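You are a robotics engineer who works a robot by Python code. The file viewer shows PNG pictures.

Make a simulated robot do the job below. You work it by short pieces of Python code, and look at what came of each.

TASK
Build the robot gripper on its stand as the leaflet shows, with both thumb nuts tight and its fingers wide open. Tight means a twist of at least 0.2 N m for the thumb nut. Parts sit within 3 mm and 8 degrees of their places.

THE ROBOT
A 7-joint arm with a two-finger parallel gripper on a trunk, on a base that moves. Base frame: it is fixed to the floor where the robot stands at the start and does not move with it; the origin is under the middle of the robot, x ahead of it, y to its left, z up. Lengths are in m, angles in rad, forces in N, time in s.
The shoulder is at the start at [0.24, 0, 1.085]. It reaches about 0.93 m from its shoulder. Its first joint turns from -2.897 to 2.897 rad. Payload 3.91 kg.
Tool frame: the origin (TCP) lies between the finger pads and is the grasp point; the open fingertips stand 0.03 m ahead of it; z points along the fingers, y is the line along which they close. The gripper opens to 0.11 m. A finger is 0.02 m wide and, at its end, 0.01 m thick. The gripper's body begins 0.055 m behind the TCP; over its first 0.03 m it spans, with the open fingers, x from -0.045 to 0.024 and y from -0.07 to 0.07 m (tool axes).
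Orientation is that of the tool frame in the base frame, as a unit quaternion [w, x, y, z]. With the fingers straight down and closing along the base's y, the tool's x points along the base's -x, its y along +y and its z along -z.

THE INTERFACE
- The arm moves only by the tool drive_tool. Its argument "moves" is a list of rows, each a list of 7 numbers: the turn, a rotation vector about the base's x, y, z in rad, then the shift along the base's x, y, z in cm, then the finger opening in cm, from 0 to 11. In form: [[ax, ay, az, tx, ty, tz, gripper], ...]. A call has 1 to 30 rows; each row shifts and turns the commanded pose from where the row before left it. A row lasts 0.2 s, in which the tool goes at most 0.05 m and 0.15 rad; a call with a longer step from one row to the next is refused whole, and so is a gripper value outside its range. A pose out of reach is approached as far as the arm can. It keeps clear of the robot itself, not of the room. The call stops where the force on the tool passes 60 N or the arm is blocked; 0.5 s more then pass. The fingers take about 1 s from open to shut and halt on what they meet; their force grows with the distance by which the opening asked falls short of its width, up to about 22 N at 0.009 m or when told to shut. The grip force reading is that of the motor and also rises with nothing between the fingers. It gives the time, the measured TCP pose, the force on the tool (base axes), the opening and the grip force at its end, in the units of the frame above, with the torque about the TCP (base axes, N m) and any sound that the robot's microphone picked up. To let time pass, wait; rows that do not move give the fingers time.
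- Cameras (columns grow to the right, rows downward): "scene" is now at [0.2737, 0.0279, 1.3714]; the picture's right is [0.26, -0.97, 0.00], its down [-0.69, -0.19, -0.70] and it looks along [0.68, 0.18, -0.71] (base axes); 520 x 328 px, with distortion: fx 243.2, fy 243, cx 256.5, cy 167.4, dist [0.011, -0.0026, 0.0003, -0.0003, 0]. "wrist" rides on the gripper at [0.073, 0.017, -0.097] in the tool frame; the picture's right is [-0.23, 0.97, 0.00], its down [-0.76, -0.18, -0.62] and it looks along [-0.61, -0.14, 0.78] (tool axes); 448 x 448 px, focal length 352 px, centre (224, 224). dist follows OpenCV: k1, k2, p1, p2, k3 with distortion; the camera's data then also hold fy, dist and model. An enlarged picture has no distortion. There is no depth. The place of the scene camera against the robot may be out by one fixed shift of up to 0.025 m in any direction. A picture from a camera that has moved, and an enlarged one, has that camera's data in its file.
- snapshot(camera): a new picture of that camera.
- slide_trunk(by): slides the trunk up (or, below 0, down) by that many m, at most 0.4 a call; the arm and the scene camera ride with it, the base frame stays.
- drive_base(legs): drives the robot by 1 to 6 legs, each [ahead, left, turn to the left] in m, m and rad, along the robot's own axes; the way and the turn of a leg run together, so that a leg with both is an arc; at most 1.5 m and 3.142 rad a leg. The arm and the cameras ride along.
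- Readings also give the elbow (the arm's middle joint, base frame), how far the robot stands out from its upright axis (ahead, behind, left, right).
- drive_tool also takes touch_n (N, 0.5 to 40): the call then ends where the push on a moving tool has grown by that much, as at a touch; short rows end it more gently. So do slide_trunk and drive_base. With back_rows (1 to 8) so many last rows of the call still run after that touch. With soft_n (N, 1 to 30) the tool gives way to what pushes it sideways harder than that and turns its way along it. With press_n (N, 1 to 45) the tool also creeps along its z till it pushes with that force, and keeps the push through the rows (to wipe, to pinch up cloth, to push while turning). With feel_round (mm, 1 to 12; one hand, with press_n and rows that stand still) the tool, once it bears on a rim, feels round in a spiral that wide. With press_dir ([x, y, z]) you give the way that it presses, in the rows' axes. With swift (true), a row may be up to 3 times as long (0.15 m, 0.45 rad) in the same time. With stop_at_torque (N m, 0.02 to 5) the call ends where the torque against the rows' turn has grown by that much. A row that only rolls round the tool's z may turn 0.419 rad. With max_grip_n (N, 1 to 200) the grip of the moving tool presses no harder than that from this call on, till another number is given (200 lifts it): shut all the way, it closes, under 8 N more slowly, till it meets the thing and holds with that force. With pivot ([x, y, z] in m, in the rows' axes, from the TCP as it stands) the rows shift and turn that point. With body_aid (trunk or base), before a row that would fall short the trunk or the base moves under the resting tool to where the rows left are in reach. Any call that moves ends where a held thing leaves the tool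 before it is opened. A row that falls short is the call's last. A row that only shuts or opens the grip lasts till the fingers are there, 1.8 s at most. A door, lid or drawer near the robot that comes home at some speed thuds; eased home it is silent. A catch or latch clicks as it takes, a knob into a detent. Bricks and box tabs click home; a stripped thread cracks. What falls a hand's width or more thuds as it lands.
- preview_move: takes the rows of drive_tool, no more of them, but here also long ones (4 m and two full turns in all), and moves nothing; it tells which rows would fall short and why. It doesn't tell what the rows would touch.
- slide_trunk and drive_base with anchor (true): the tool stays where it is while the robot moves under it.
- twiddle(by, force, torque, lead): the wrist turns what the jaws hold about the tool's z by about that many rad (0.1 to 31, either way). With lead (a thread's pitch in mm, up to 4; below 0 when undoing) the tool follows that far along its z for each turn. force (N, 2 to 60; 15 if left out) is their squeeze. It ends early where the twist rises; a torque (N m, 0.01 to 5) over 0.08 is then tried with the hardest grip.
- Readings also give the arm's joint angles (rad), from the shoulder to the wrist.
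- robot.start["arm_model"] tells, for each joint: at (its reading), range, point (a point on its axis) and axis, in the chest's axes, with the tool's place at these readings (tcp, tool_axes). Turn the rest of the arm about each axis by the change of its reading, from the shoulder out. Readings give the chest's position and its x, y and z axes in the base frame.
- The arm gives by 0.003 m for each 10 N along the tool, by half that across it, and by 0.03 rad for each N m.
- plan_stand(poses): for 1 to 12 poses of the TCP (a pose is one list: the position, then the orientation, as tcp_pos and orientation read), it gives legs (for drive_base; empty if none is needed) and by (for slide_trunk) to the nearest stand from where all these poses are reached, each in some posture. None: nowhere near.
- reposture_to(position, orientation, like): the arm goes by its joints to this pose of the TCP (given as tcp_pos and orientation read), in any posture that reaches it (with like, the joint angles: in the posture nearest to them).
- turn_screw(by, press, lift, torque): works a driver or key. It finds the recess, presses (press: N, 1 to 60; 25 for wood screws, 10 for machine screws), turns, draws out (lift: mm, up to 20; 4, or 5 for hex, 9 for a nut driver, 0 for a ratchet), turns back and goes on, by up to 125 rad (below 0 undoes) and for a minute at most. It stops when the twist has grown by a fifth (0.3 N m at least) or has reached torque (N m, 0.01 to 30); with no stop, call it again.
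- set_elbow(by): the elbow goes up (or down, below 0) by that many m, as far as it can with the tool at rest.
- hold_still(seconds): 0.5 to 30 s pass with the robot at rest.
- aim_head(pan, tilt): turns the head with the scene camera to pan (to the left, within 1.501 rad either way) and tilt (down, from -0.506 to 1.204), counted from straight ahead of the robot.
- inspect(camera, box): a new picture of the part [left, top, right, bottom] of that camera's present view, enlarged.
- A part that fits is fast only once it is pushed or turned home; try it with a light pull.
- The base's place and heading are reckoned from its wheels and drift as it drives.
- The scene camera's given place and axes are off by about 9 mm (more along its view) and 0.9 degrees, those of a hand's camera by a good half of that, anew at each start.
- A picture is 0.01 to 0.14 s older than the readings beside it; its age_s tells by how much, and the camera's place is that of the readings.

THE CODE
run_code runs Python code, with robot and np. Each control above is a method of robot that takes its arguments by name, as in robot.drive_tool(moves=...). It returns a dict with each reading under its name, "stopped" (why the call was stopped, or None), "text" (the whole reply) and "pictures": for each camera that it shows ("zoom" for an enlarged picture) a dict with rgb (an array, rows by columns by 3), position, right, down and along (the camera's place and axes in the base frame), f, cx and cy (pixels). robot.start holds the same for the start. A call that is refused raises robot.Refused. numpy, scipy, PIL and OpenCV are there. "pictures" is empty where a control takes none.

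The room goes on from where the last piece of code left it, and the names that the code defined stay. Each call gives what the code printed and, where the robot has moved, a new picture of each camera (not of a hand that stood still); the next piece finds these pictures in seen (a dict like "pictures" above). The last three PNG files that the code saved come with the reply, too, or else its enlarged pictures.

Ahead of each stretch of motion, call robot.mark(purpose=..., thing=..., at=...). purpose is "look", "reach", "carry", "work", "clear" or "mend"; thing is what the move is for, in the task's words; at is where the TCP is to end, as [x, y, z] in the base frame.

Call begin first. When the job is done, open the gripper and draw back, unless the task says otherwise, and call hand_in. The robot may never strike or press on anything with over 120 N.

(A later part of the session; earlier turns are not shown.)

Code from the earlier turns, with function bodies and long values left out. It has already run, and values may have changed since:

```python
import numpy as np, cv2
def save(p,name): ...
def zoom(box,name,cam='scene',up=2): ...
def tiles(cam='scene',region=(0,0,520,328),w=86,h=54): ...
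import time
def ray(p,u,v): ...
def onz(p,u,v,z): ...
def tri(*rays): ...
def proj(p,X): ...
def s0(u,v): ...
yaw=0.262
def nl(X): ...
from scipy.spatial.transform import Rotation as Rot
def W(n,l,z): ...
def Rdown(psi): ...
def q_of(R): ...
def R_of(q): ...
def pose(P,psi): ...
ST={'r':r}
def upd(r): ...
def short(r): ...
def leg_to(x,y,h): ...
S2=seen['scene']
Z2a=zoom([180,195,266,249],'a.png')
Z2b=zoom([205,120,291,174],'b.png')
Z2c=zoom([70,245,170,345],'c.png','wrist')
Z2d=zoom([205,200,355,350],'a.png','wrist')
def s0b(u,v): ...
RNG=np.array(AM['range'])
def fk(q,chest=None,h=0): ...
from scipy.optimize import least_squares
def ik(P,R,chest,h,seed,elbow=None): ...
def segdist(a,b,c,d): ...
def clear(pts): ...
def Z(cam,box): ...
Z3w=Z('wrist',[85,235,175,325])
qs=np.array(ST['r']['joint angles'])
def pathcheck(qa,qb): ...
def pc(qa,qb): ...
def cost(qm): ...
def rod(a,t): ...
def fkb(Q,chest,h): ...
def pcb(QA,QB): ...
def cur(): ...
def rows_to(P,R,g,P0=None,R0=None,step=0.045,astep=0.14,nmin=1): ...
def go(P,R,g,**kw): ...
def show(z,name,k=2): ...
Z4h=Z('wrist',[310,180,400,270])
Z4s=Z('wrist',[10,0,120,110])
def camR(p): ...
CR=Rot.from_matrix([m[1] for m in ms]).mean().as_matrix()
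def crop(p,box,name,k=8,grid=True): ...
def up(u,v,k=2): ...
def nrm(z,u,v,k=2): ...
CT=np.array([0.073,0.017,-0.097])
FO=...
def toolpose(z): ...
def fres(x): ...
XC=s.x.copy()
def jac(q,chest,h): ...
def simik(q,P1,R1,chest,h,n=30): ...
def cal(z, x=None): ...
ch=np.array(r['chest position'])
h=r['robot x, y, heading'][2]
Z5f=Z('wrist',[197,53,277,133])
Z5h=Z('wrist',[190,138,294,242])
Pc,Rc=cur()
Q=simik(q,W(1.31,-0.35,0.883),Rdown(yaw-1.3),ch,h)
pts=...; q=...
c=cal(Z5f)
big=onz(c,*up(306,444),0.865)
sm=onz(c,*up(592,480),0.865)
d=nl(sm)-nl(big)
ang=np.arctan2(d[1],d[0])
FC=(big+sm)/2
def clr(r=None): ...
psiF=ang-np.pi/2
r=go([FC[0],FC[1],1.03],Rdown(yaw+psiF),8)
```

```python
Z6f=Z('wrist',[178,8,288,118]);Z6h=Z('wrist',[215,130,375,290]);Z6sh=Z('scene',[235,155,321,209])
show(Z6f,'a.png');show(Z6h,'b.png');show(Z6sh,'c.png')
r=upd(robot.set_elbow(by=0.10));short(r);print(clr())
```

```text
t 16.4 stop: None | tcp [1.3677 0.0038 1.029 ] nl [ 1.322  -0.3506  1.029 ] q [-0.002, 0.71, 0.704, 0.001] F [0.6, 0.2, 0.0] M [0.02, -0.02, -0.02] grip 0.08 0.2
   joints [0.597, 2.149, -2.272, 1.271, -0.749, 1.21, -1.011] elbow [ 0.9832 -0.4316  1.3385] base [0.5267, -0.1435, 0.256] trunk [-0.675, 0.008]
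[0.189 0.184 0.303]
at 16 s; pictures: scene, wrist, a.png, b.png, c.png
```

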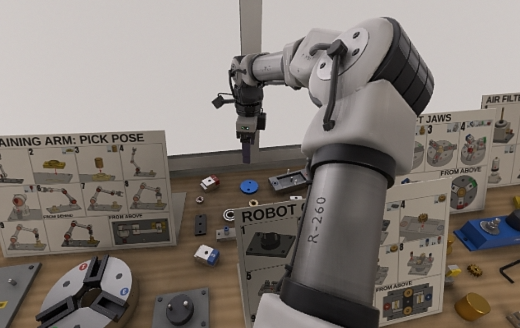

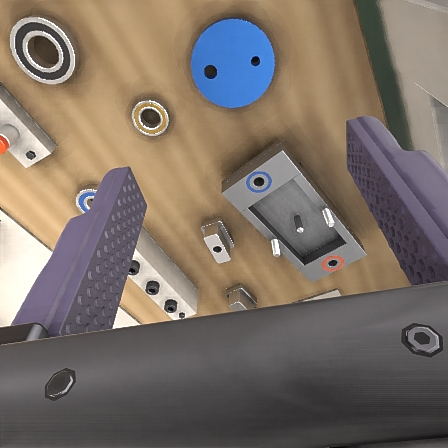

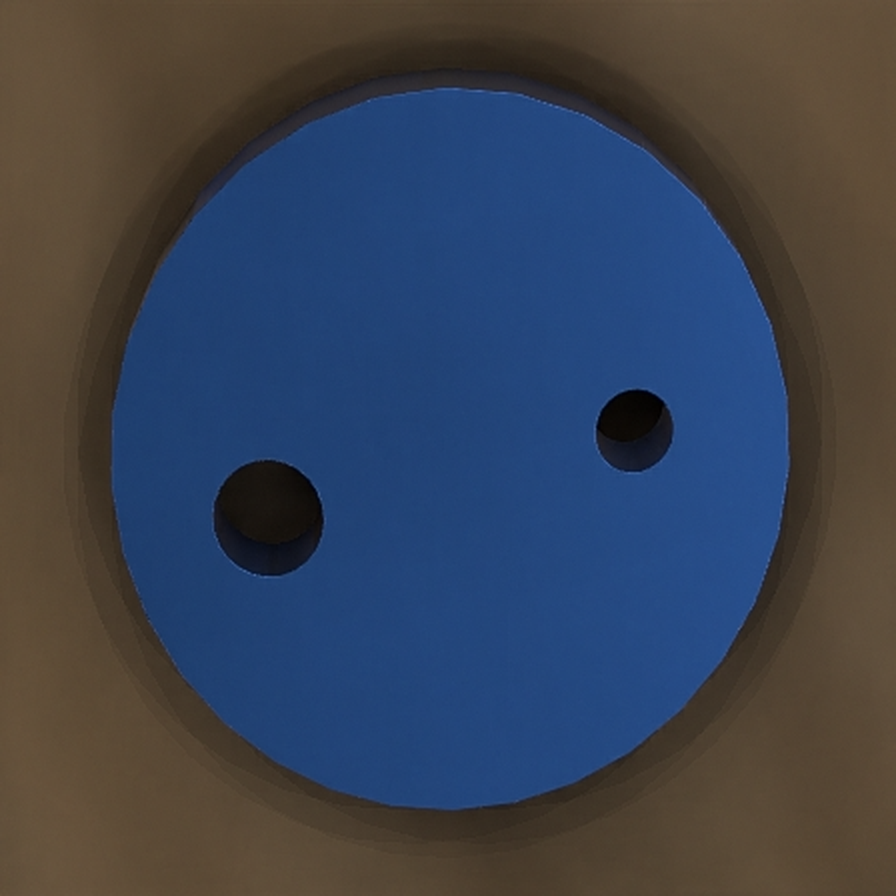

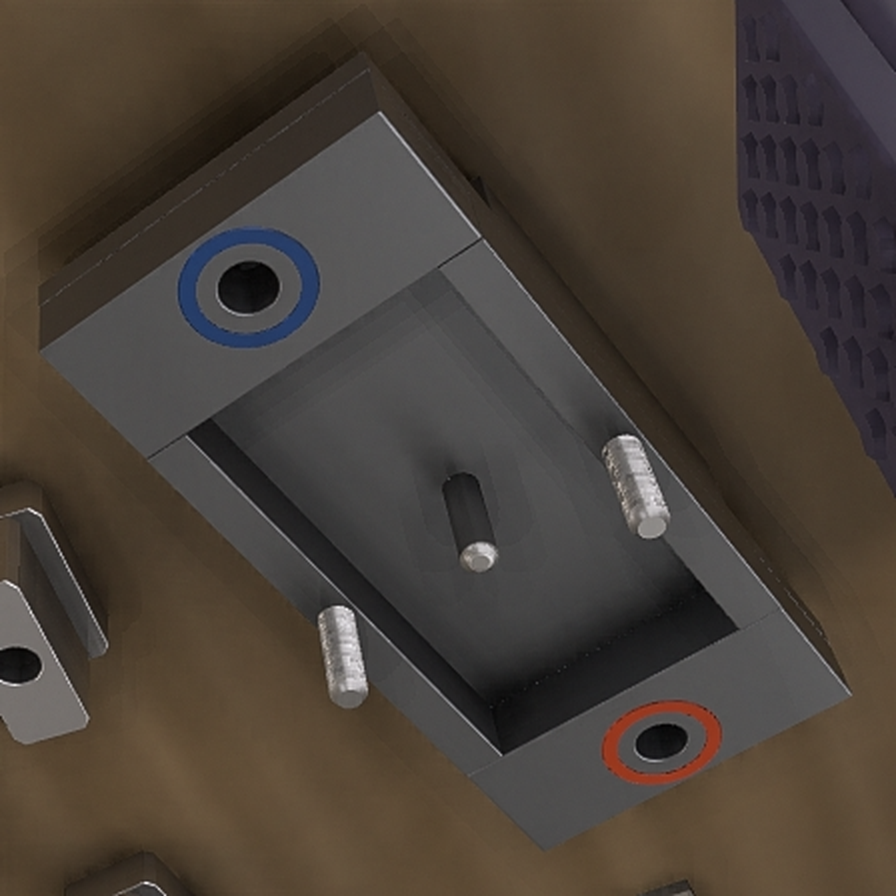

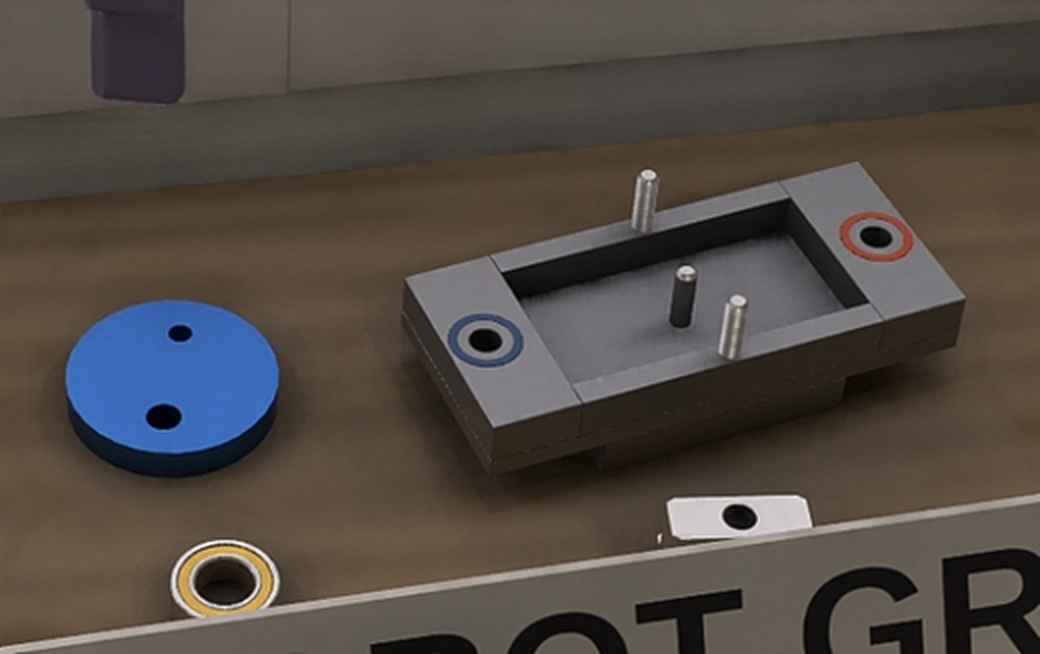

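```python
from scipy.sparse import lil_matrix
OBS=[]  # (view, name, normalized xy, sigma)
EPOCH_T=[0,3,11]  # clock times after which a new base place holds
def epoch(z): return int(np.searchsorted(EPOCH_T,z['r']['clock'],side='right')-1)
def add(z,k=2,s=1.5,**pts):
    for n,(u,v) in pts.items():
        OBS[:]=[o for o in OBS if not(o[0] is z and o[1]==n)]
        OBS.append((z,n,nrm(z,u,v,k),s/k/z['f']))
def tpose(z):
    p,Rt=toolpose(z)
    if z['r'].get('tcp_pos') is not None:
        p=(p+np.array(z['r']['tcp_pos']))/2;Rt=Rot.from_matrix([Rt,R_of(z['r']['orientation']).as_matrix()]).mean([0.6,0.4]).as_matrix()
    return p,Rt
for z in (Z2a,Z2b): z.update(cam='scene',r={'clock':5.3})
for z in (Z2c,Z2d): z.update(cam='wrist',r={'clock':5.3,'tcp_pos':[0.4702,0.3009,1.2072],'orientation':[0.001,-0.129,0.992,0.0]})
PTS={};PRI={};CONS=[]
SOL={'x':np.r_[XC[:8],np.zeros(6)],'stop':{},'ep':{}}
def rv2m(v): return cv2.Rodrigues(np.asarray(v,float))[0]
def campose(z,x,ds,de,base):
    if z['cam']=='wrist':
        p,Rt=base;Rt=rv2m(ds[3:])@Rt;p=p+ds[:3];o=p+Rt@(CT+x[:3]);Rc=Rt@CR@rv2m(x[3:6])
    else:
        p,Rc=base;Rc=rv2m(ds[3:])@Rc;o=p+ds[:3]+Rc@x[8:11];Rc=Rc@rv2m(x[11:14])
    Re=rv2m([0,0,de[2]]);c0=np.array([0.9,0.1,0]);return Re@(o-c0)+c0+np.array([de[0],de[1],0]),Re@Rc
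def basepose(z): return tpose(z) if z['cam']=='wrist' else (np.array(z['position']),camR(z))
def key(z): return (z['cam'],z['r']['clock'])
def solve(verbose=True):
    cure=len(EPOCH_T)-1
    cnt={}
    for z,n,o,s in OBS: cnt.setdefault(n,set()).add(key(z))
    names=[n for n in cnt if len(cnt[n])>1 or n in PRI]
    obs=[o for o in OBS if o[1] in names]
    stops={};
    for z,*_ in obs: stops.setdefault(key(z),z)
    sk=list(stops);bp={k:basepose(stops[k]) for k in sk}
    for n in names:
        if n not in PTS:
            rs=[]
            for z,m,o,s in obs:
                if m==n:
                    oo,Rc=campose(z,SOL['x'],np.zeros(6),np.zeros(3),bp[key(z)]);d=Rc@np.r_[o,1];rs.append((oo,d/np.linalg.norm(d)))
            PTS[n]=tri(*rs)[0] if len(cnt[n])>1 else rs[0][0]+rs[0][1]*(PRI[n][0]-rs[0][0][2])/rs[0][1][2]
    x0=np.r_[SOL['x'],np.concatenate([SOL['stop'].get(k,np.zeros(6)) for k in sk]),np.zeros(3*cure),np.concatenate([PTS[n] for n in names])]
    i1=14+6*len(sk);i2=i1+3*cure
    si=np.array([sk.index(key(o[0])) for o in obs]);pi=np.array([names.index(o[1]) for o in obs]);O=np.array([o[2] for o in obs]);Sg=np.array([o[3] for o in obs])
    def f(x):
        ds=x[14:i1].reshape(-1,6);de=np.vstack([x[i1:i2].reshape(-1,3),np.zeros(3)]);Pp=x[i2:].reshape(-1,3)
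        cp=[campose(stops[k],x,ds[i],de[epoch(stops[k])],bp[k]) for i,k in enumerate(sk)]
        oo=np.array([c[0] for c in cp])[si];RR=np.array([c[1] for c in cp])[si]
        X=np.einsum('nji,nj->ni',RR,Pp[pi]-oo);e=((X[:,:2]/X[:,2:]-O)/Sg[:,None]).ravel()
        D=dict(zip(names,Pp))
        ex=[(D[n][2]-PRI[n][0])/PRI[n][1] for n in names if n in PRI]
        for c in CONS:
            try: ex+=list(np.atleast_1d(c(D)))
            except KeyError: pass
        return np.r_[e,fres(x),x[:3]/0.008,x[3:6]/0.008,(x[6]-0.01)/0.0005,x[7]/0.001,x[8:11]/0.015,x[11:14]/0.015,(ds/np.array([.0006]*3+[.0013]*3)).ravel(),(np.diff(de,axis=0)/np.array([.004,.004,.005])).ravel(),ex]
    s=least_squares(f,x0,x_scale=1e-3,loss='soft_l1',f_scale=2.5,max_nfev=25)
    x=s.x;SOL['x']=x[:14];SOL['stop'].update(zip(sk,x[14:i1].reshape(-1,6)));SOL['ep']=dict(enumerate(np.vstack([x[i1:i2].reshape(-1,3),np.zeros(3)])))
    PTS.update(zip(names,x[i2:].reshape(-1,3)))
    cov=np.linalg.inv(s.jac.T@s.jac);sd=np.sqrt(np.diag(cov));SOL['sd']=dict(zip(names,sd[i2:].reshape(-1,3)))
    global XC;XC=x[:8]
    e=s.fun[:2*len(obs)].reshape(-1,2)
    if verbose:
        print('rms',np.sqrt((e**2).mean()).round(2),'wrist',x[:8],'sd',sd[:6],'scene',x[8:14]);print('ep',SOL['ep'])
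        for o,ee in zip(obs,e):
            if np.abs(ee).max()>3: print('  big',o[1],key(o[0]),ee)
    return names
def cal(z):
    oo,Rc=campose(z,SOL['x'],SOL['stop'].get(key(z),np.zeros(6)),SOL['ep'].get(epoch(z),np.zeros(3)),basepose(z));o=dict(z)
    o['position']=oo;o['right'],o['down'],o['along']=Rc.T;return o
def pp(*names):
    for n in names: print(n,nl(PTS[n]),np.round(SOL['sd'][n]*1000,1))
add(Z2a,pinB=(572,184),pinS=(408,204),bBL=(275,214),bFL=(272,467),bFR=(753,405),bBR=(720,163))
add(Z2c,pinB=(314,753),pinS=(454,734),bBL=(675,657),bFL=(570,484),bFR=(164,548))
add(Z3w,pinB=(294,632),pinS=(438,608),bBL=(661,544),bFL=(555,352),bFR=(138,424))
add(Z4s,pinB=(393,482),pinS=(275,209),bFR=(381,672),bBR=(781,607))
add(Z4h,hB=(409,261),hR=(505,799),hAx=(472,573),hSF=(322,672),hSB=(673,584),hc1=(195,262),hc2=(336,882),hc3=(694,798))
add(Z5h,hB=(353,210),hR=(575,762),hAx=(474,526),hSF=(325,618),hSB=(632,526),hc1=(151,212),hc2=(438,850),hc3=(752,761),hc4=(514,91))
add(Z6h,hB=(248,287),hR=(661,742),hAx=(481,563),hSF=(349,698),hSB=(652,526),hc1=(40,351),hc2=(546,850),hc3=(852,692),hc4=(381,112))
add(Z6sh,hB=(486,340),hR=(876,236),hAx=(686,270),hSF=(737,300),hSB=(648,174),hc1=(492,428),hc2=(966,298),hc3=(858,162),hc4=(405,278),fB=(163,416),fS=(180,332))
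add(Z5f,fB=(306,444),fS=(592,480));add(Z6f,fB=(268.5,518),fS=(634.5,430.5));add(Z2b,fB=(786,231),fS=(795,171))
t=time.time();pp(*solve());print(time.time()-t)
```

```text
rms 0.35 wrist [-0.0056 -0.0072  0.0069 -0.0028  0.002  -0.0047  0.0097  0.0009] sd [0.0007 0.0003 0.001  0.0023 0.002  0.0015] scene [-0.0081  0.0043  0.0228 -0.004   0.0032 -0.0083]
ep {0: array([ 0.0032, -0.001 , -0.0008]), 1: array([ 0.0032, -0.001 , -0.0008]), 2: array([0., 0., 0.])}
pinB [ 0.9754 -0.1749  0.901 ] [1.3 1.2 1.7]
pinS [ 0.975  -0.1429  0.9013] [1.3 1.2 1.7]
bBL [ 1.0058 -0.112   0.8648] [1.6 1.2 1.8]
bFL [ 0.944  -0.1121  0.8648] [1.6 1.3 1.8]
bFR [ 0.9446 -0.206   0.8647] [1.3 1.2 1.8]
bBR [ 1.0064 -0.2058  0.8641] [1.2 1.1 1.8]
hB [ 1.3032 -0.4318  0.8807] [0.7 1.  1.7]
hR [ 1.3273 -0.5472  0.8808] [0.8 1.3 1.9]
hAx [ 1.3153 -0.4894  0.8873] [0.8 1.1 1.8]
hSF [ 1.2896 -0.4949  0.9   ] [0.7 1.1 1.7]
hSB [ 1.341  -0.4842  0.8998] [0.8 1.1 1.8]
hc1 [ 1.272  -0.4272  0.8809] [0.7 0.9 1.7]
hc2 [ 1.3008 -0.5643  0.8804] [0.8 1.3 1.9]
hc3 [ 1.3588 -0.5522  0.8799] [0.9 1.3 1.9]
hc4 [ 1.3302 -0.4154  0.8804] [0.7 1.  1.8]
fB [ 1.3071 -0.3457  0.8606] [0.7 0.9 1.8]
fS [ 1.3379 -0.3543  0.8606] [0.7 0.9 2. ]
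1.0866308212280273
at 16 s; pictures: none, as the robot has not moved
```

```python
FC=(PTS['fB']+PTS['fS'])/2;d=nl(PTS['fS']-PTS['fB']);psiF=np.arctan2(d[1],d[0])-np.pi/2;print(nl(FC),np.degrees(psiF))
r=go([FC[0],FC[1],0.925],Rdown(yaw+psiF),7.5);print(clr())
```

```text
[ 1.3225 -0.35    0.8606] -105.61281738705537
t 18.2 stop: None | tcp [1.3659 0.0041 0.9267] nl [ 1.3203 -0.3498  0.9267] q [0.002, 0.71, 0.704, 0.0] F [-1.0, -1.1, 0.1] M [0.02, 0.03, 0.01] grip 0.0749 0.1
   joints [0.661, 1.902, -2.126, 1.302, -1.07, 1.166, -0.864] elbow [ 1.0019 -0.4618  1.2588] base [0.5267, -0.1435, 0.256] trunk [-0.675, 0.008]
   >> joints allow a turn about the tool's z of: [4.014, -2.094]
[0.121 0.107 0.301]
at 18 s; pictures: scene, wrist
```

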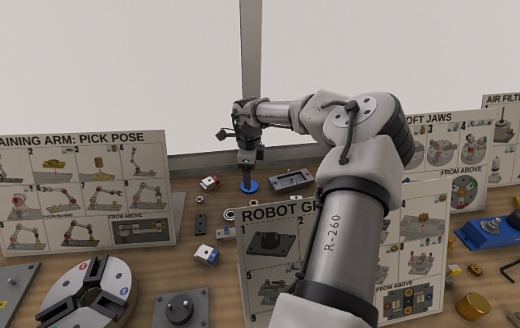

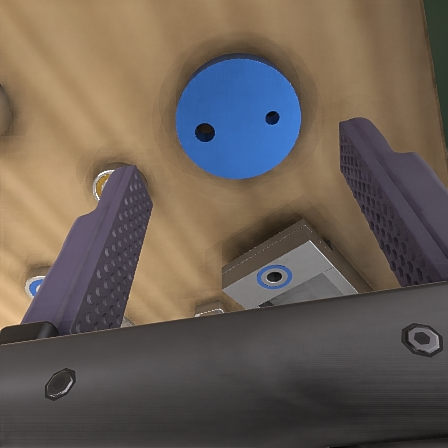

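```python
Z7f=Z('wrist',[165,42,315,192]);Z7h=Z('wrist',[215,205,335,325]);show(Z7f,'a.png');show(Z7h,'b.png')
r=upd(robot.set_elbow(by=0.06));short(r);print(clr())
```

```text
t 19.3 stop: None | tcp [1.3664 0.0045 0.9262] nl [ 1.3209 -0.3496  0.9262] q [0.003, 0.71, 0.704, 0.001] F [-0.6, 0.4, -0.4] M [-0.01, 0.0, -0.02] grip 0.0749 0.2
   joints [0.461, 2.087, -2.555, 1.302, -0.63, 0.967, -1.059] elbow [ 1.014  -0.3987  1.3096] base [0.5267, -0.1435, 0.256] trunk [-0.675, 0.008]
[0.16  0.147 0.301]
at 19 s; pictures: scene, wrist, a.png, b.png
```

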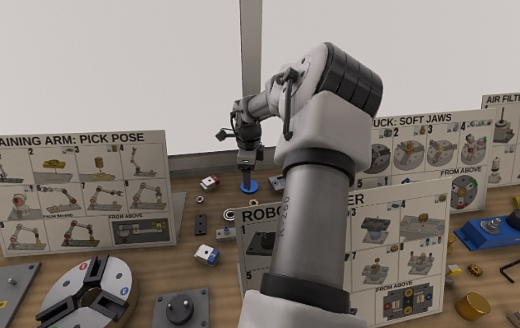

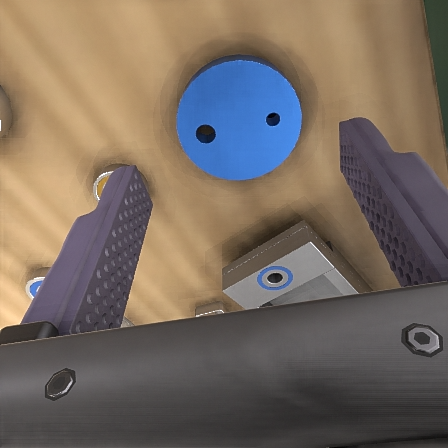

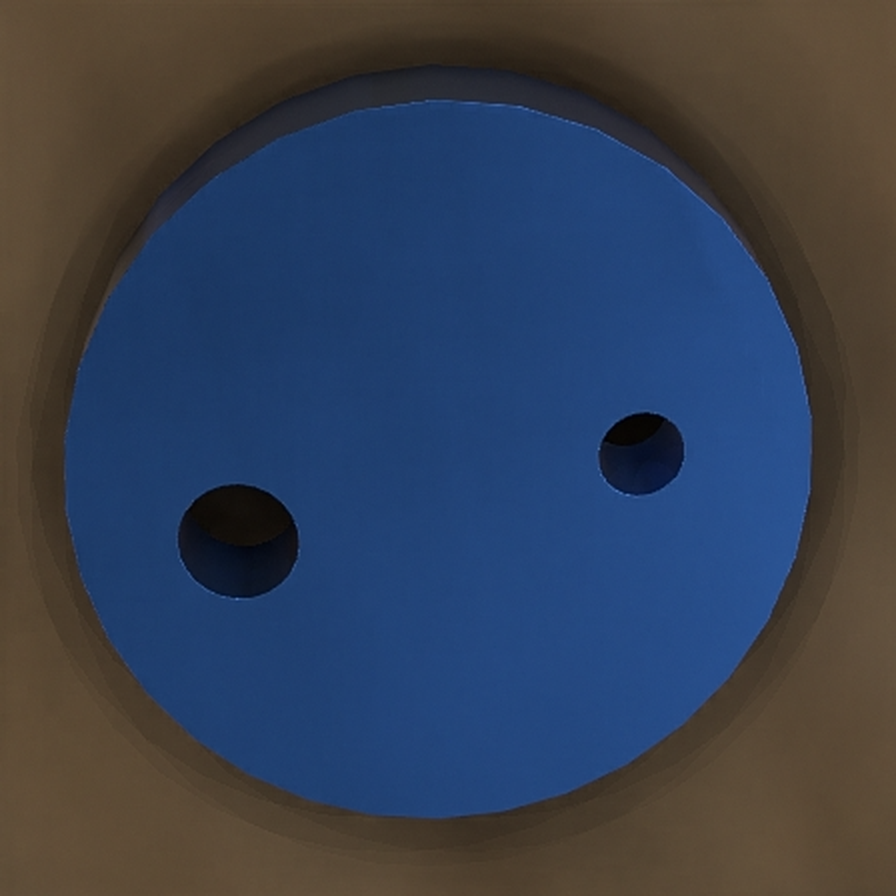

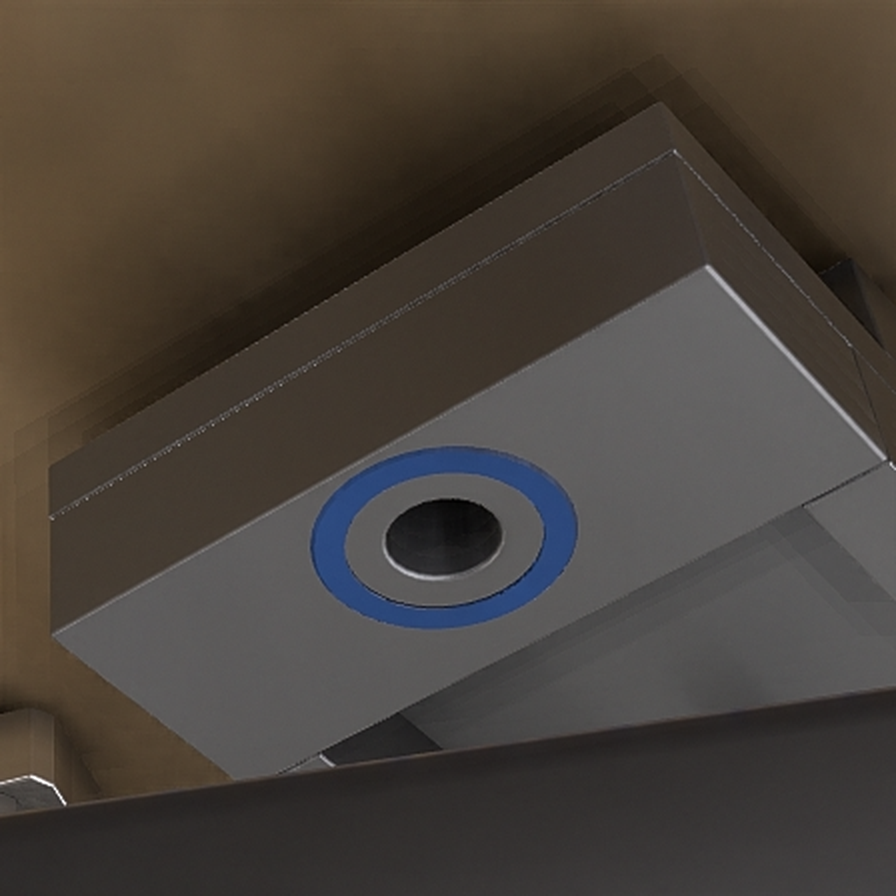

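```python
add(Z7f,fB=(238.5,541),fS=(641.5,453.5));add(Z7h,hB=(444,537),hc1=(52,635),hc4=(708,265))
solve();pp('fB','fS','hB','hc1')
def cur():
    z=dict(robot.snapshot(camera='wrist')['pictures']['wrist']);z['r']=ST['r'];z['cam']='wrist'
    p,Rt=tpose(z);ds=SOL['stop'].get(key(z),np.zeros(6))
    return p+ds[:3],Rot.from_matrix(rv2m(ds[3:])@Rt)
FC=(PTS['fB']+PTS['fS'])/2;print(nl(FC),nl(cur()[0]))
zt=FC[2]-0.010
r=go([FC[0],FC[1],zt+0.032],Rdown(yaw+psiF),7.2,touch_n=4);print(clr())
```

```text
rms 0.34 wrist [-0.0058 -0.0072  0.007  -0.0022  0.0017 -0.005   0.0097  0.0008] sd [0.0007 0.0003 0.001  0.0019 0.0018 0.0014] scene [-0.0081  0.0047  0.0232 -0.0039  0.0029 -0.0086]
ep {0: array([ 0.0032, -0.001 , -0.0007]), 1: array([ 0.0032, -0.001 , -0.0007]), 2: array([0., 0., 0.])}
fB [ 1.3069 -0.3454  0.8605] [0.5 0.7 1.4]
fS [ 1.3377 -0.3541  0.8604] [0.5 0.8 1.6]
hB [ 1.3031 -0.4314  0.8807] [0.5 0.8 1.4]
hc1 [ 1.2718 -0.4268  0.881 ] [0.5 0.8 1.3]
[ 1.3223 -0.3497  0.8605] [ 1.3213 -0.3501  0.9265]
t 21.7 stop: None | tcp [1.3668 0.0045 0.8819] nl [ 1.3213 -0.3497  0.8819] q [-0.004, 0.711, 0.704, -0.002] F [-0.5, -0.9, -0.5] M [0.01, 0.03, -0.01] grip 0.072 0.1
   joints [0.499, 1.965, -2.475, 1.265, -0.764, 0.96, -1.004] elbow [ 1.0214 -0.4181  1.2733] base [0.5267, -0.1435, 0.256] trunk [-0.675, 0.008]
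   >> joints allow a turn about the tool's z of: [4.014, -2.094]
[0.13  0.118 0.307]
at 22 s; pictures: scene, wrist
```

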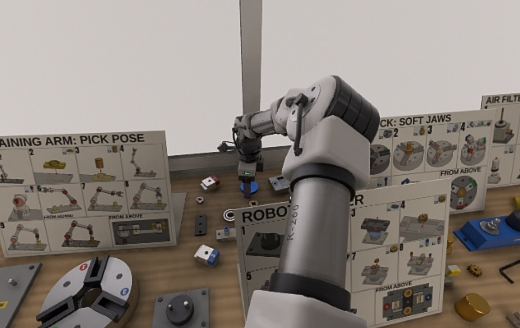

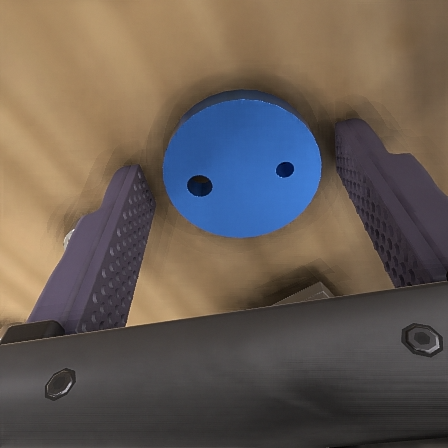

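```python
Z8f=Z('wrist',[155,78,330,253])
def grip(g,**kw):
    r=upd(robot.drive_tool(moves=[[0,0,0,0,0,0,g]],**kw));short(r);return r
r=grip(0);print(clr())
Z9f=Z('wrist',[140,70,340,270]);show(Z8f,'a.png');show(Z9f,'b.png')
```

```text
t 23.3 stop: None | tcp [1.3668 0.0044 0.882 ] nl [ 1.3213 -0.3498  0.882 ] q [-0.003, 0.71, 0.704, 0.0] F [-0.1, 0.2, 0.2] M [-0.01, 0.02, 0.03] grip 0.0569 22.1
   joints [0.499, 1.965, -2.475, 1.267, -0.764, 0.958, -1.004] elbow [ 1.0214 -0.4181  1.2733] base [0.5267, -0.1435, 0.256] trunk [-0.675, 0.008]
   >> mean force: [0.16, 0.02, 0.01]
   >> joints allow a turn about the tool's z of: [4.014, -2.094]
[0.13  0.118 0.307]
at 23 s; pictures: scene, wrist, a.png, b.png
```

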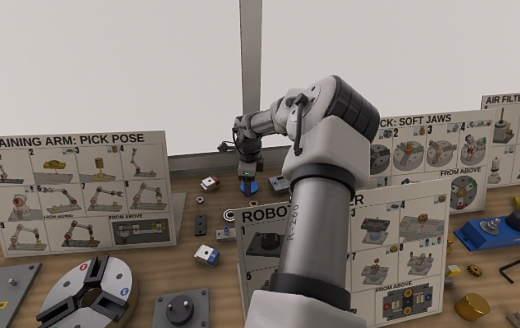

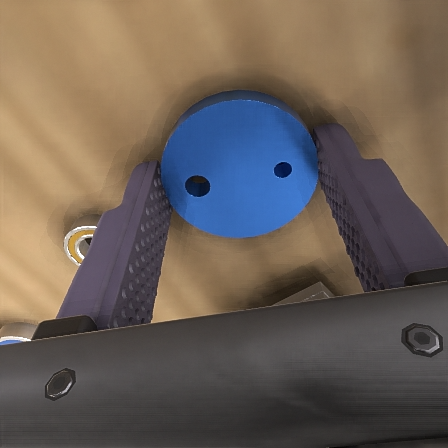

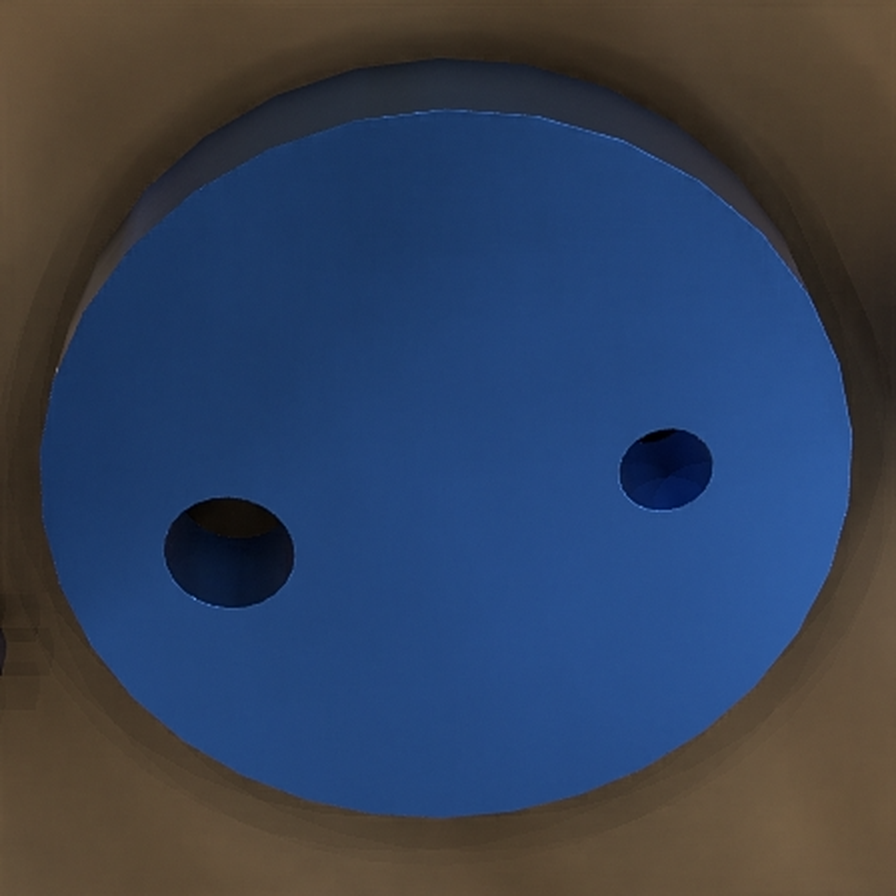

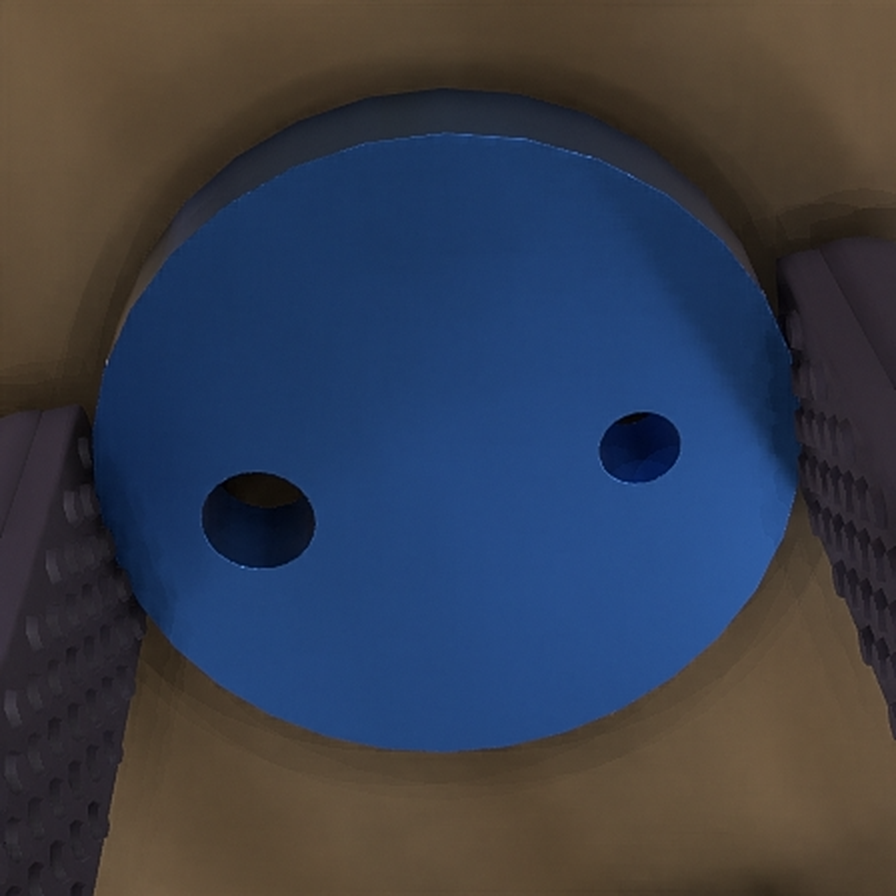

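```python
add(Z8f,fB=(229,552),fS=(666,469.5));solve(False)
def tray(z,u,v,k=2):
    x=SOL['x'];d=CR@rv2m(x[3:6])@np.r_[nrm(z,u,v,k),1];return CT+x[:3],d/np.linalg.norm(d)
def tonz(z,u,v,tz,k=2):
    o,d=tray(z,u,v,k);return o+d*(tz-o[2])/d[2]
for tz in (0.021,0.022):
    a=tonz(Z9f,258.5,520,tz);b=tonz(Z9f,640,447,tz);print(a,b,np.linalg.norm(a-b))
pp('fB','fS');print(cur()[0])
MV=[(qs,[0.527,1.932,-1.408,0.993,-1.342,1.902,-1.117],16),([0.524,2.136,-1.785,1.0,-0.983,1.712,-1.196],[0.75,1.859,-1.759,1.271,-1.236,1.482,-0.827],5),([0.597,2.149,-2.272,1.271,-0.749,1.21,-1.011],[0.661,1.902,-2.126,1.302,-1.07,1.166,-0.864],3),([0.461,2.087,-2.555,1.302,-0.63,0.967,-1.059],[0.499,1.965,-2.475,1.265,-0.764,0.96,-1.004],1)]
def simik(q,P1,R1,chest,h,n=20,kk=0.0,pw=1):
    q=np.array(q,float);J,P0,R0=jac(q,chest,h);R0=Rot.from_matrix(R0);rv=(R1*R0.inv()).as_rotvec();out=[]
    ln=np.linalg.norm(P1-P0);mid=RNG.mean(1);hr=(RNG[:,1]-RNG[:,0])/2
    for s in np.linspace(0,1,n+1)[1:]:
        Pt=P0+(P1-P0)*s;Rt=Rot.from_rotvec(rv*s)*R0
        J,p,Rr=jac(q,chest,h);nv=np.linalg.svd(J)[2][-1];u=(q-mid)/hr
        q=q-kk*ln/n*nv*(nv@(np.sign(u)*np.abs(u)**pw))
        for it in range(3):
            J,p,Rr=jac(q,chest,h);e=np.r_[Pt-p,(Rt*Rot.from_matrix(Rr).inv()).as_rotvec()]
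            free=np.ones(7,bool)
            for k in range(2):
                Jf=J*free;dq=Jf.T@np.linalg.solve(Jf@Jf.T+1e-6*np.eye(6),e)
                bad=((q+dq)<RNG[:,0])|((q+dq)>RNG[:,1])
                if not bad.any():break
                free&=~bad
            q=np.clip(q+dq,RNG[:,0],RNG[:,1])
        out.append(q.copy())
    return np.array(out)
for pw in (1,3,7):
  for kk in (0,1,3,6):
    o=[]
    for a,b,n in MV:
        pts,Rt=fk(b,ch,h);q=simik(a,pts[7],Rot.from_matrix(Rt),ch,h,kk=kk,pw=pw)[-1];o.append(q[1]-b[1])
    print(pw,kk,np.round(o,3))
```

```text
[ 0.0005 -0.0157  0.021 ] [0.0004 0.0161 0.021 ] 0.03173571623547226
[-0.0001 -0.0159  0.022 ] [-0.0002  0.0161  0.022 ] 0.032021439544815886
fB [ 1.307  -0.3457  0.8604] [0.4 0.7 1.3]
fS [ 1.3378 -0.3543  0.8605] [0.4 0.8 1.4]
[1.3673 0.0039 0.8818]
1 0 [-0.067  0.112  0.114  0.031]
1 1 [-0.066  0.084  0.101  0.03 ]
1 3 [-0.064  0.032  0.074  0.021]
1 6 [-0.061 -0.03   0.033  0.006]
3 0 [-0.067  0.112  0.114  0.031]
3 1 [-0.052  0.085  0.098  0.029]
3 3 [-0.023  0.038  0.066  0.017]
3 6 [ 0.005 -0.018  0.019 -0.001]
7 0 [-0.067  0.112  0.114  0.031]
7 1 [-0.039  0.094  0.102  0.029]
7 3 [0.003 0.062 0.079 0.018]
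7 6 [0.035 0.024 0.046 0.003]
at 23 s; pictures: none, as the robot has not moved
```

```python
from scipy.interpolate import PchipInterpolator
LT=(W(1.018,-0.29,1.136),W(1.022,-0.71,1.136));LL=(W(1.018,-0.29,1.136),W(0.872,-0.30,0.85));LR=(W(1.022,-0.71,1.136),W(0.878,-0.725,0.85))
def psi_of(R):
    y=R.as_matrix()[:,1];return np.arctan2(y[1],y[0])-np.pi/2-yaw
def wrap(a): return (a+np.pi)%(2*np.pi)-np.pi
def path(wps,g,P0=None,psi0=None,R0=None,step=0.04,astep=0.14):
    """wps: list of (P,psi); psi unwrapped relative to psi0; returns rows and poses"""
    if P0 is None: P0,R0=cur()
    p0=psi_of(R0)
    psi0=wrap(p0) if psi0 is None else psi0+wrap(p0-psi0)
    A=np.array([[*P0,psi0]]+[[*p,a] for p,a in wps])
    seg=np.maximum(np.linalg.norm(np.diff(A[:,:3],axis=0),axis=1)/step,np.abs(np.diff(A[:,3]))/astep)+1e-6
    t=np.r_[0,np.cumsum(seg)];sp=PchipInterpolator(t,A) if len(t)>2 else (lambda s:A[0]+np.outer(s/t[-1],A[1]-A[0]))
    B=sp(np.linspace(0,t[-1],400));c=np.r_[0,np.cumsum(np.maximum(np.linalg.norm(np.diff(B[:,:3],axis=0),axis=1)/step,np.abs(np.diff(B[:,3]))/astep))]
    n=max(1,int(np.ceil(c[-1])));C=np.stack([np.interp(np.linspace(0,c[-1],n+1),c,B[:,i]) for i in range(4)],1)
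    tilt=(R0*Rdown(yaw+psi0).inv()).as_rotvec()
    poses=[(C[i,:3],Rot.from_rotvec(tilt*(1-i/n))*Rdown(yaw+C[i,3])) for i in range(n+1)]
    gs=g if hasattr(g,'__len__') else [g]*n
    rows=[[*map(float,(b[1]*a[1].inv()).as_rotvec()),*map(float,(b[0]-a[0])*100),float(gs[min(i,len(gs)-1)])] for i,(a,b) in enumerate(zip(poses,poses[1:]))]
    return rows,poses
def simpath(poses,q=None,every=1,chest=None,hh=None):
    r=ST['r'];q=np.array(r['joint angles']) if q is None else q
    chest=np.array(r['chest position']) if chest is None else chest;hh=r['robot x, y, heading'][2] if hh is None else hh
    for i,(P,R) in enumerate(poses[1:]):
        q=simik(q,P,R,chest,hh,n=3,kk=6,pw=3)[-1];pts,Rt=fk(q,chest,hh)
        cam=pts[7]+Rt@np.array([0.10,0.02,-0.145]);dc=min(segdist(cam,cam,*e) for e in (LT,LL,LR))
        if i%every==0 or i==len(poses)-2: print(np.round(q,2),'el',np.round(nl(pts[3]),2),'tcp',np.round(nl(pts[7]),3),np.array(clear(pts)),'cam',round(dc,3))
    return q
SC=(PTS['pinB']+PTS['pinS'])/2;print(nl(SC))
rows,poses=path([(W(1.315,-0.34,0.96),-1.80),(W(1.22,-0.24,1.04),-1.2),(W(1.08,-0.16,1.03),-0.5),([SC[0],SC[1],0.985],0.008)],0)
q=simpath(poses)
```

```text
[ 0.9751 -0.1589  0.9011]
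[ 0.56  2.   -2.36  1.3  -0.83  1.04 -0.97] el [ 1.01 -0.43  1.29] tcp [ 1.32  -0.348  0.92 ] [0.144 0.13  0.303] cam 0.357
[ 0.61  2.03 -2.25  1.33 -0.88  1.12 -0.95] el [ 1.   -0.44  1.3 ] tcp [ 1.316 -0.341  0.957] [0.157 0.142 0.298] cam 0.345
[ 0.66  2.05 -2.13  1.4  -0.94  1.18 -0.96] el [ 0.99 -0.45  1.31] tcp [ 1.303 -0.324  0.988] [0.17  0.153 0.285] cam 0.325
[ 0.71  2.07 -2.01  1.49 -1.    1.23 -0.99] el [ 0.98 -0.46  1.32] tcp [ 1.283 -0.301  1.01 ] [0.179 0.159 0.265] cam 0.301
[ 0.75  2.06 -1.91  1.58 -1.05  1.27 -1.03] el [ 0.97 -0.47  1.32] tcp [ 1.262 -0.279  1.026] [0.184 0.162 0.245] cam 0.279
[ 0.78  2.05 -1.82  1.66 -1.09  1.31 -1.07] el [ 0.96 -0.48  1.32] tcp [ 1.241 -0.258  1.036] [0.185 0.161 0.226] cam 0.26
[ 0.8   2.03 -1.75  1.75 -1.13  1.33 -1.1 ] el [ 0.96 -0.48  1.31] tcp [ 1.218 -0.239  1.04 ] [0.183 0.157 0.207] cam 0.242
[ 0.82  2.   -1.69  1.84 -1.17  1.36 -1.14] el [ 0.96 -0.49  1.31] tcp [ 1.193 -0.221  1.04 ] [0.178 0.15  0.188] cam 0.225
[ 0.83  1.97 -1.63  1.92 -1.21  1.38 -1.17] el [ 0.96 -0.49  1.3 ] tcp [ 1.167 -0.203  1.038] [0.171 0.142 0.173] cam 0.213
[ 0.83  1.94 -1.59  2.01 -1.24  1.4  -1.21] el [ 0.96 -0.5   1.29] tcp [ 1.14  -0.186  1.036] [0.163 0.133 0.16 ] cam 0.205
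[ 0.83  1.91 -1.55  2.09 -1.26  1.42 -1.24] el [ 0.96 -0.5   1.28] tcp [ 1.112 -0.172  1.034] [0.154 0.125 0.151] cam 0.201
[ 0.82  1.88 -1.52  2.17 -1.28  1.44 -1.29] el [ 0.97 -0.5   1.27] tcp [ 1.085 -0.161  1.031] [0.146 0.116 0.145] cam 0.2
[ 0.83  1.85 -1.49  2.25 -1.3   1.45 -1.34] el [ 0.97 -0.5   1.26] tcp [ 1.058 -0.155  1.025] [0.137 0.107 0.14 ] cam 0.199
[ 0.83  1.82 -1.49  2.34 -1.33  1.46 -1.39] el [ 0.97 -0.51  1.25] tcp [ 1.03  -0.153  1.015] [0.127 0.096 0.137] cam 0.199
[ 0.84  1.79 -1.5   2.42 -1.37  1.45 -1.45] el [ 0.97 -0.51  1.24] tcp [ 1.003 -0.154  1.001] [0.117 0.087 0.136] cam 0.199
[ 0.86  1.76 -1.52  2.51 -1.42  1.45 -1.5 ] el [ 0.97 -0.52  1.23] tcp [ 0.975 -0.159  0.985] [0.107 0.082 0.134] cam 0.197
at 23 s; pictures: none, as the robot has not moved
```

```python
def run(rows,**kw):
    r=upd(robot.drive_tool(moves=rows,**kw));short(r);print('   clear',clr());return r
def mark(p,t,at): robot.mark(purpose=p,thing=t,at=[float(v) for v in at])
mark('carry','blue flange',[SC[0],SC[1],0.913])
r=run(rows[:12])
r=upd(robot.set_elbow(by=0.09));short(r);print(clr())
```

```text
t 24.6 stop: stopped in row 5: the held thing left the tool; the commanded pose is now the measured one | tcp [1.3416 0.0269 0.986 ] nl [ 1.3028 -0.3215  0.986 ] q [0.002, 0.665, 0.747, 0.004] F [0.3, -0.1, 0.1] M [-0.01, 0.02, -0.01] grip 0.0037 0.0
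   joints [0.71, 1.984, -2.005, 1.414, -1.07, 1.239, -0.902] elbow [ 0.9829 -0.4685  1.2915] base [0.5268, -0.1435, 0.256] trunk [-0.673, 0.009]
   >> joints allow a turn about the tool's z of: [4.014, -2.094]
   >> stopped in row 5: the held thing left the tool; the commanded pose is now the measured one
   clear [0.155 0.139 0.284]
t 25.8 stop: None | tcp [1.3414 0.0265 0.9865] nl [ 1.3025 -0.3218  0.9865] q [0.0, 0.665, 0.747, 0.004] F [-0.5, -0.3, -0.3] M [-0.01, -0.01, 0.03] grip 0.0001 15.4
   joints [0.576, 2.161, -2.318, 1.412, -0.763, 1.073, -1.044] elbow [ 0.9851 -0.4236  1.3386] base [0.5267, -0.1435, 0.256] trunk [-0.673, 0.009]
   >> out of reach, approached as far as the arm can: row 1
[0.188 0.169 0.283]
at 26 s; pictures: scene, wrist
```

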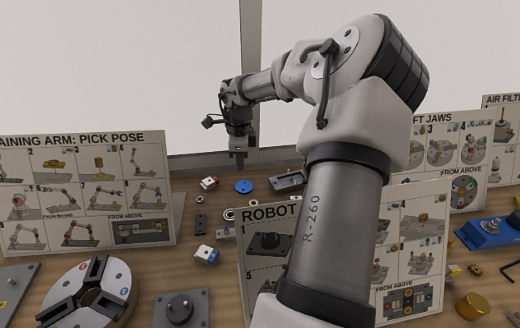

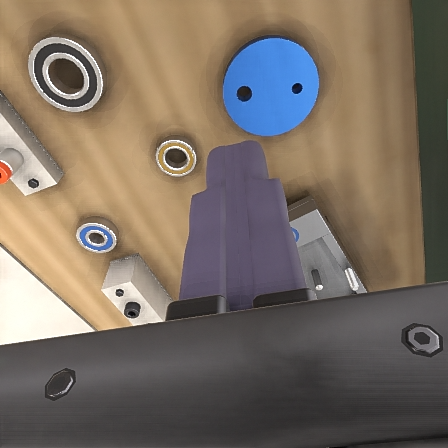

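```python
Z10f=Z('wrist',[210,25,330,145]);Z10t=Z('wrist',[185,125,295,235]);Z10s=Z('scene',[200,140,286,194]);show(Z10f,'a.png');show(Z10t,'b.png');show(Z10s,'c.png')
```

```text
at 26 s; pictures: a.png, b.png, c.png
```

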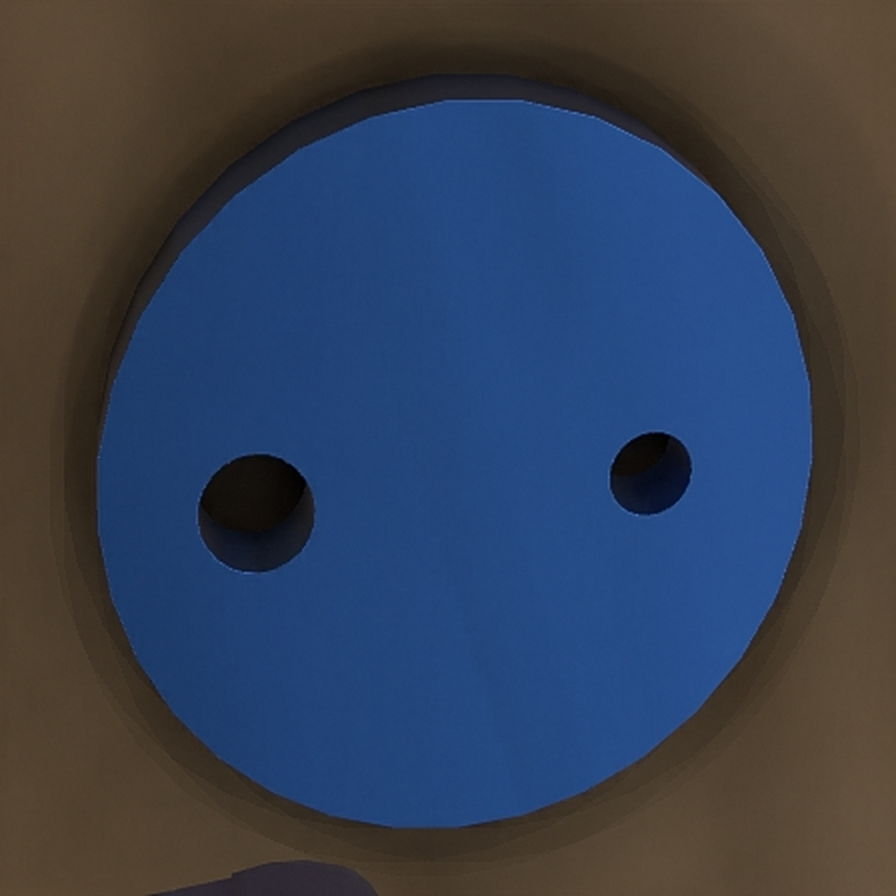

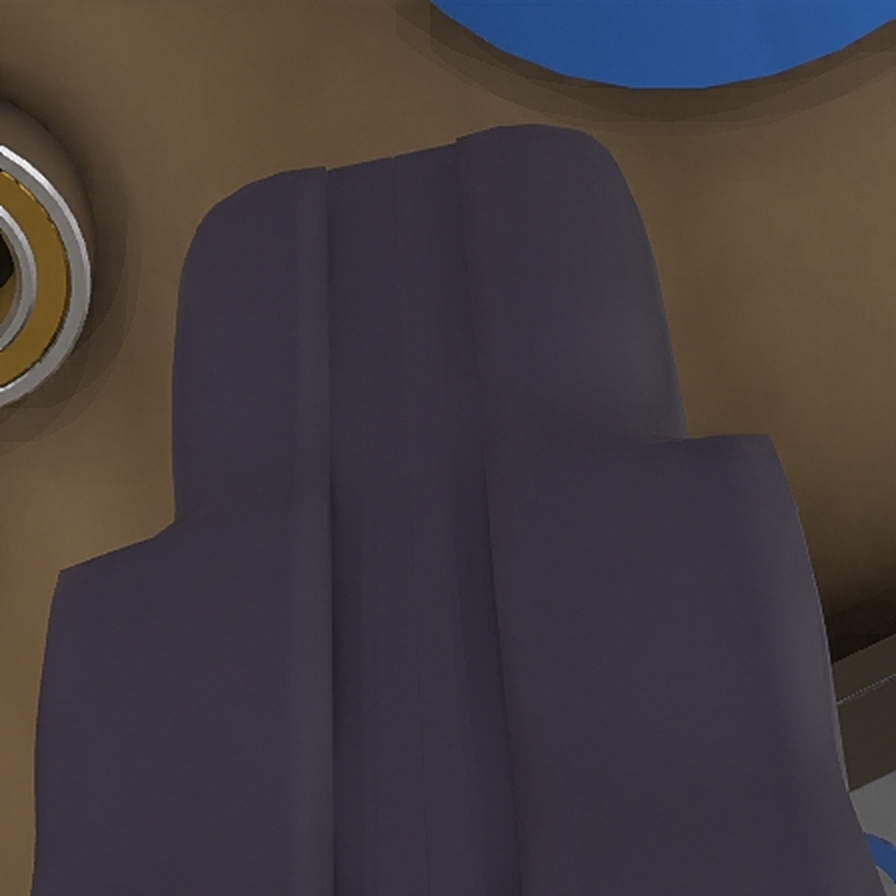

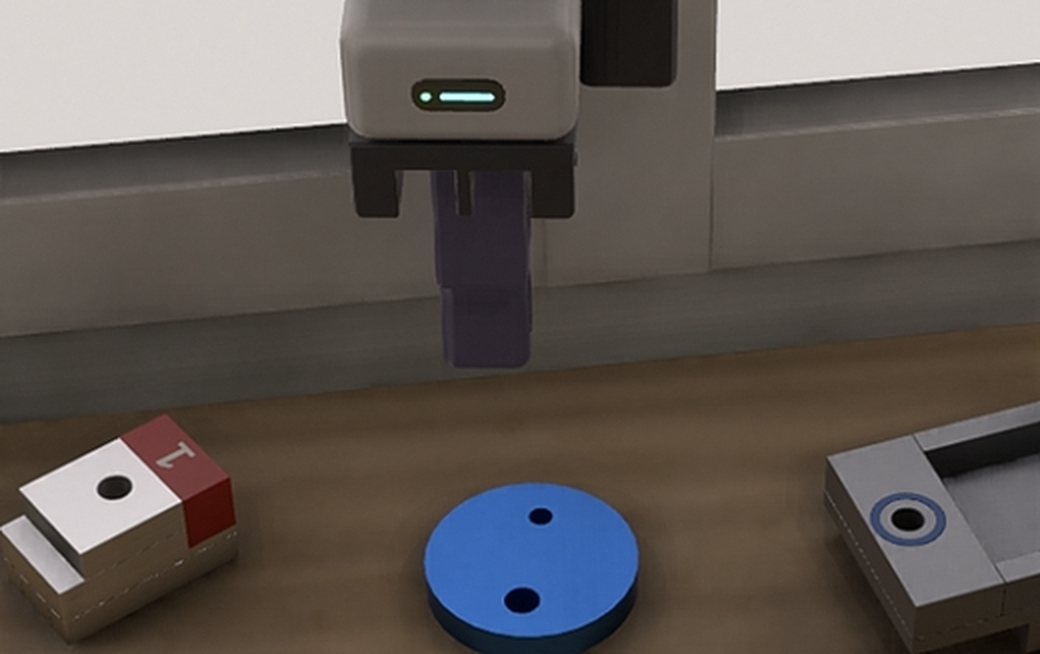

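```python
add(Z10f,gB=(256,513),gS=(651,474));add(Z10s,gB=(521,600),gS=(540,516),hB=(907,519),hc4=(827,457))
PRI['gB']=(0.8604,0.0005);PRI['gS']=(0.8604,0.0005)
FO.append((1,0,0.0,nrm(Z10t,393,158),0.001))
solve();pp('gB','gS')
d=nl(PTS['gS']-PTS['gB']);print(np.degrees(np.arctan2(d[1],d[0])),nl((PTS['gB']+PTS['gS'])/2))
def tonx(z,u,v,tx,k=2):
    o,d=tray(z,u,v,k);return o+d*(tx-o[0])/d[0]
for uv in [(393,158),(328,170),(457,143),(180,290),(176,520),(60,571),(686,436),(770,435),(630,190)]: print(uv,tonx(Z10t,*uv,0.01))
```

```text
rms 0.33 wrist [-0.0056 -0.0072  0.0069 -0.0026  0.002  -0.0047  0.0097  0.0009] sd [0.0005 0.0003 0.0008 0.0017 0.0016 0.0014] scene [-0.0082  0.0044  0.023  -0.004   0.0031 -0.0086]
ep {0: array([ 0.0032, -0.001 , -0.0008]), 1: array([ 0.0032, -0.001 , -0.0008]), 2: array([0., 0., 0.])}
gB [ 1.308  -0.3285  0.8604] [0.6 0.6 0.4]
gS [ 1.3388 -0.3372  0.8604] [0.7 0.6 0.4]
-15.775760086891063 [ 1.3234 -0.3329  0.8604]
(393, 158) [0.01   0.     0.0294]
(328, 170) [ 0.01   -0.003   0.0296]
(457, 143) [0.01   0.003  0.0296]
(180, 290) [ 0.01   -0.0096  0.021 ]
(176, 520) [ 0.01   -0.009   0.0025]
(60, 571) [ 0.01   -0.0135  0.0005]
(686, 436) [0.01   0.0106 0.0016]
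(770, 435) [0.01   0.0136 0.0005]
(630, 190) [0.01   0.0102 0.0217]
at 26 s; pictures: none, as the robot has not moved
```

```python
FC=(PTS['gB']+PTS['gS'])/2;psiF=np.arctan2(d[1],d[0])-np.pi/2
mark('mend','blue flange',[FC[0],FC[1],0.881])
rows,poses=path([([FC[0],FC[1],0.915],psiF)],7.4,step=0.012)
q=simpath(poses,every=3)
r=run(rows)
```

```text
[ 0.58  2.13 -2.31  1.4  -0.79  1.08 -1.02] el [ 0.99 -0.43  1.33] tcp [ 1.305 -0.324  0.977] [0.18  0.162 0.286] cam 0.329
[ 0.58  2.04 -2.28  1.35 -0.88  1.08 -0.94] el [ 1.   -0.43  1.3 ] tcp [ 1.314 -0.329  0.946] [0.155 0.14  0.295] cam 0.345
[ 0.58  1.94 -2.25  1.29 -0.96  1.09 -0.88] el [ 1.01 -0.44  1.27] tcp [ 1.323 -0.333  0.915] [0.127 0.116 0.305] cam 0.363
t 27.7 stop: None | tcp [1.3657 0.0205 0.9149] nl [ 1.3244 -0.3339  0.9149] q [0.001, 0.713, 0.701, -0.002] F [0.4, 1.3, -0.5] M [-0.01, 0.02, 0.02] grip 0.0736 0.1
   joints [0.59, 1.929, -2.222, 1.286, -0.986, 1.114, -0.866] elbow [ 1.0106 -0.4443  1.2642] base [0.5267, -0.1435, 0.256] trunk [-0.673, 0.009]
   >> joints allow a turn about the tool's z of: [4.014, -2.094]
   clear [0.123 0.112 0.306]
at 28 s; pictures: scene, wrist
```

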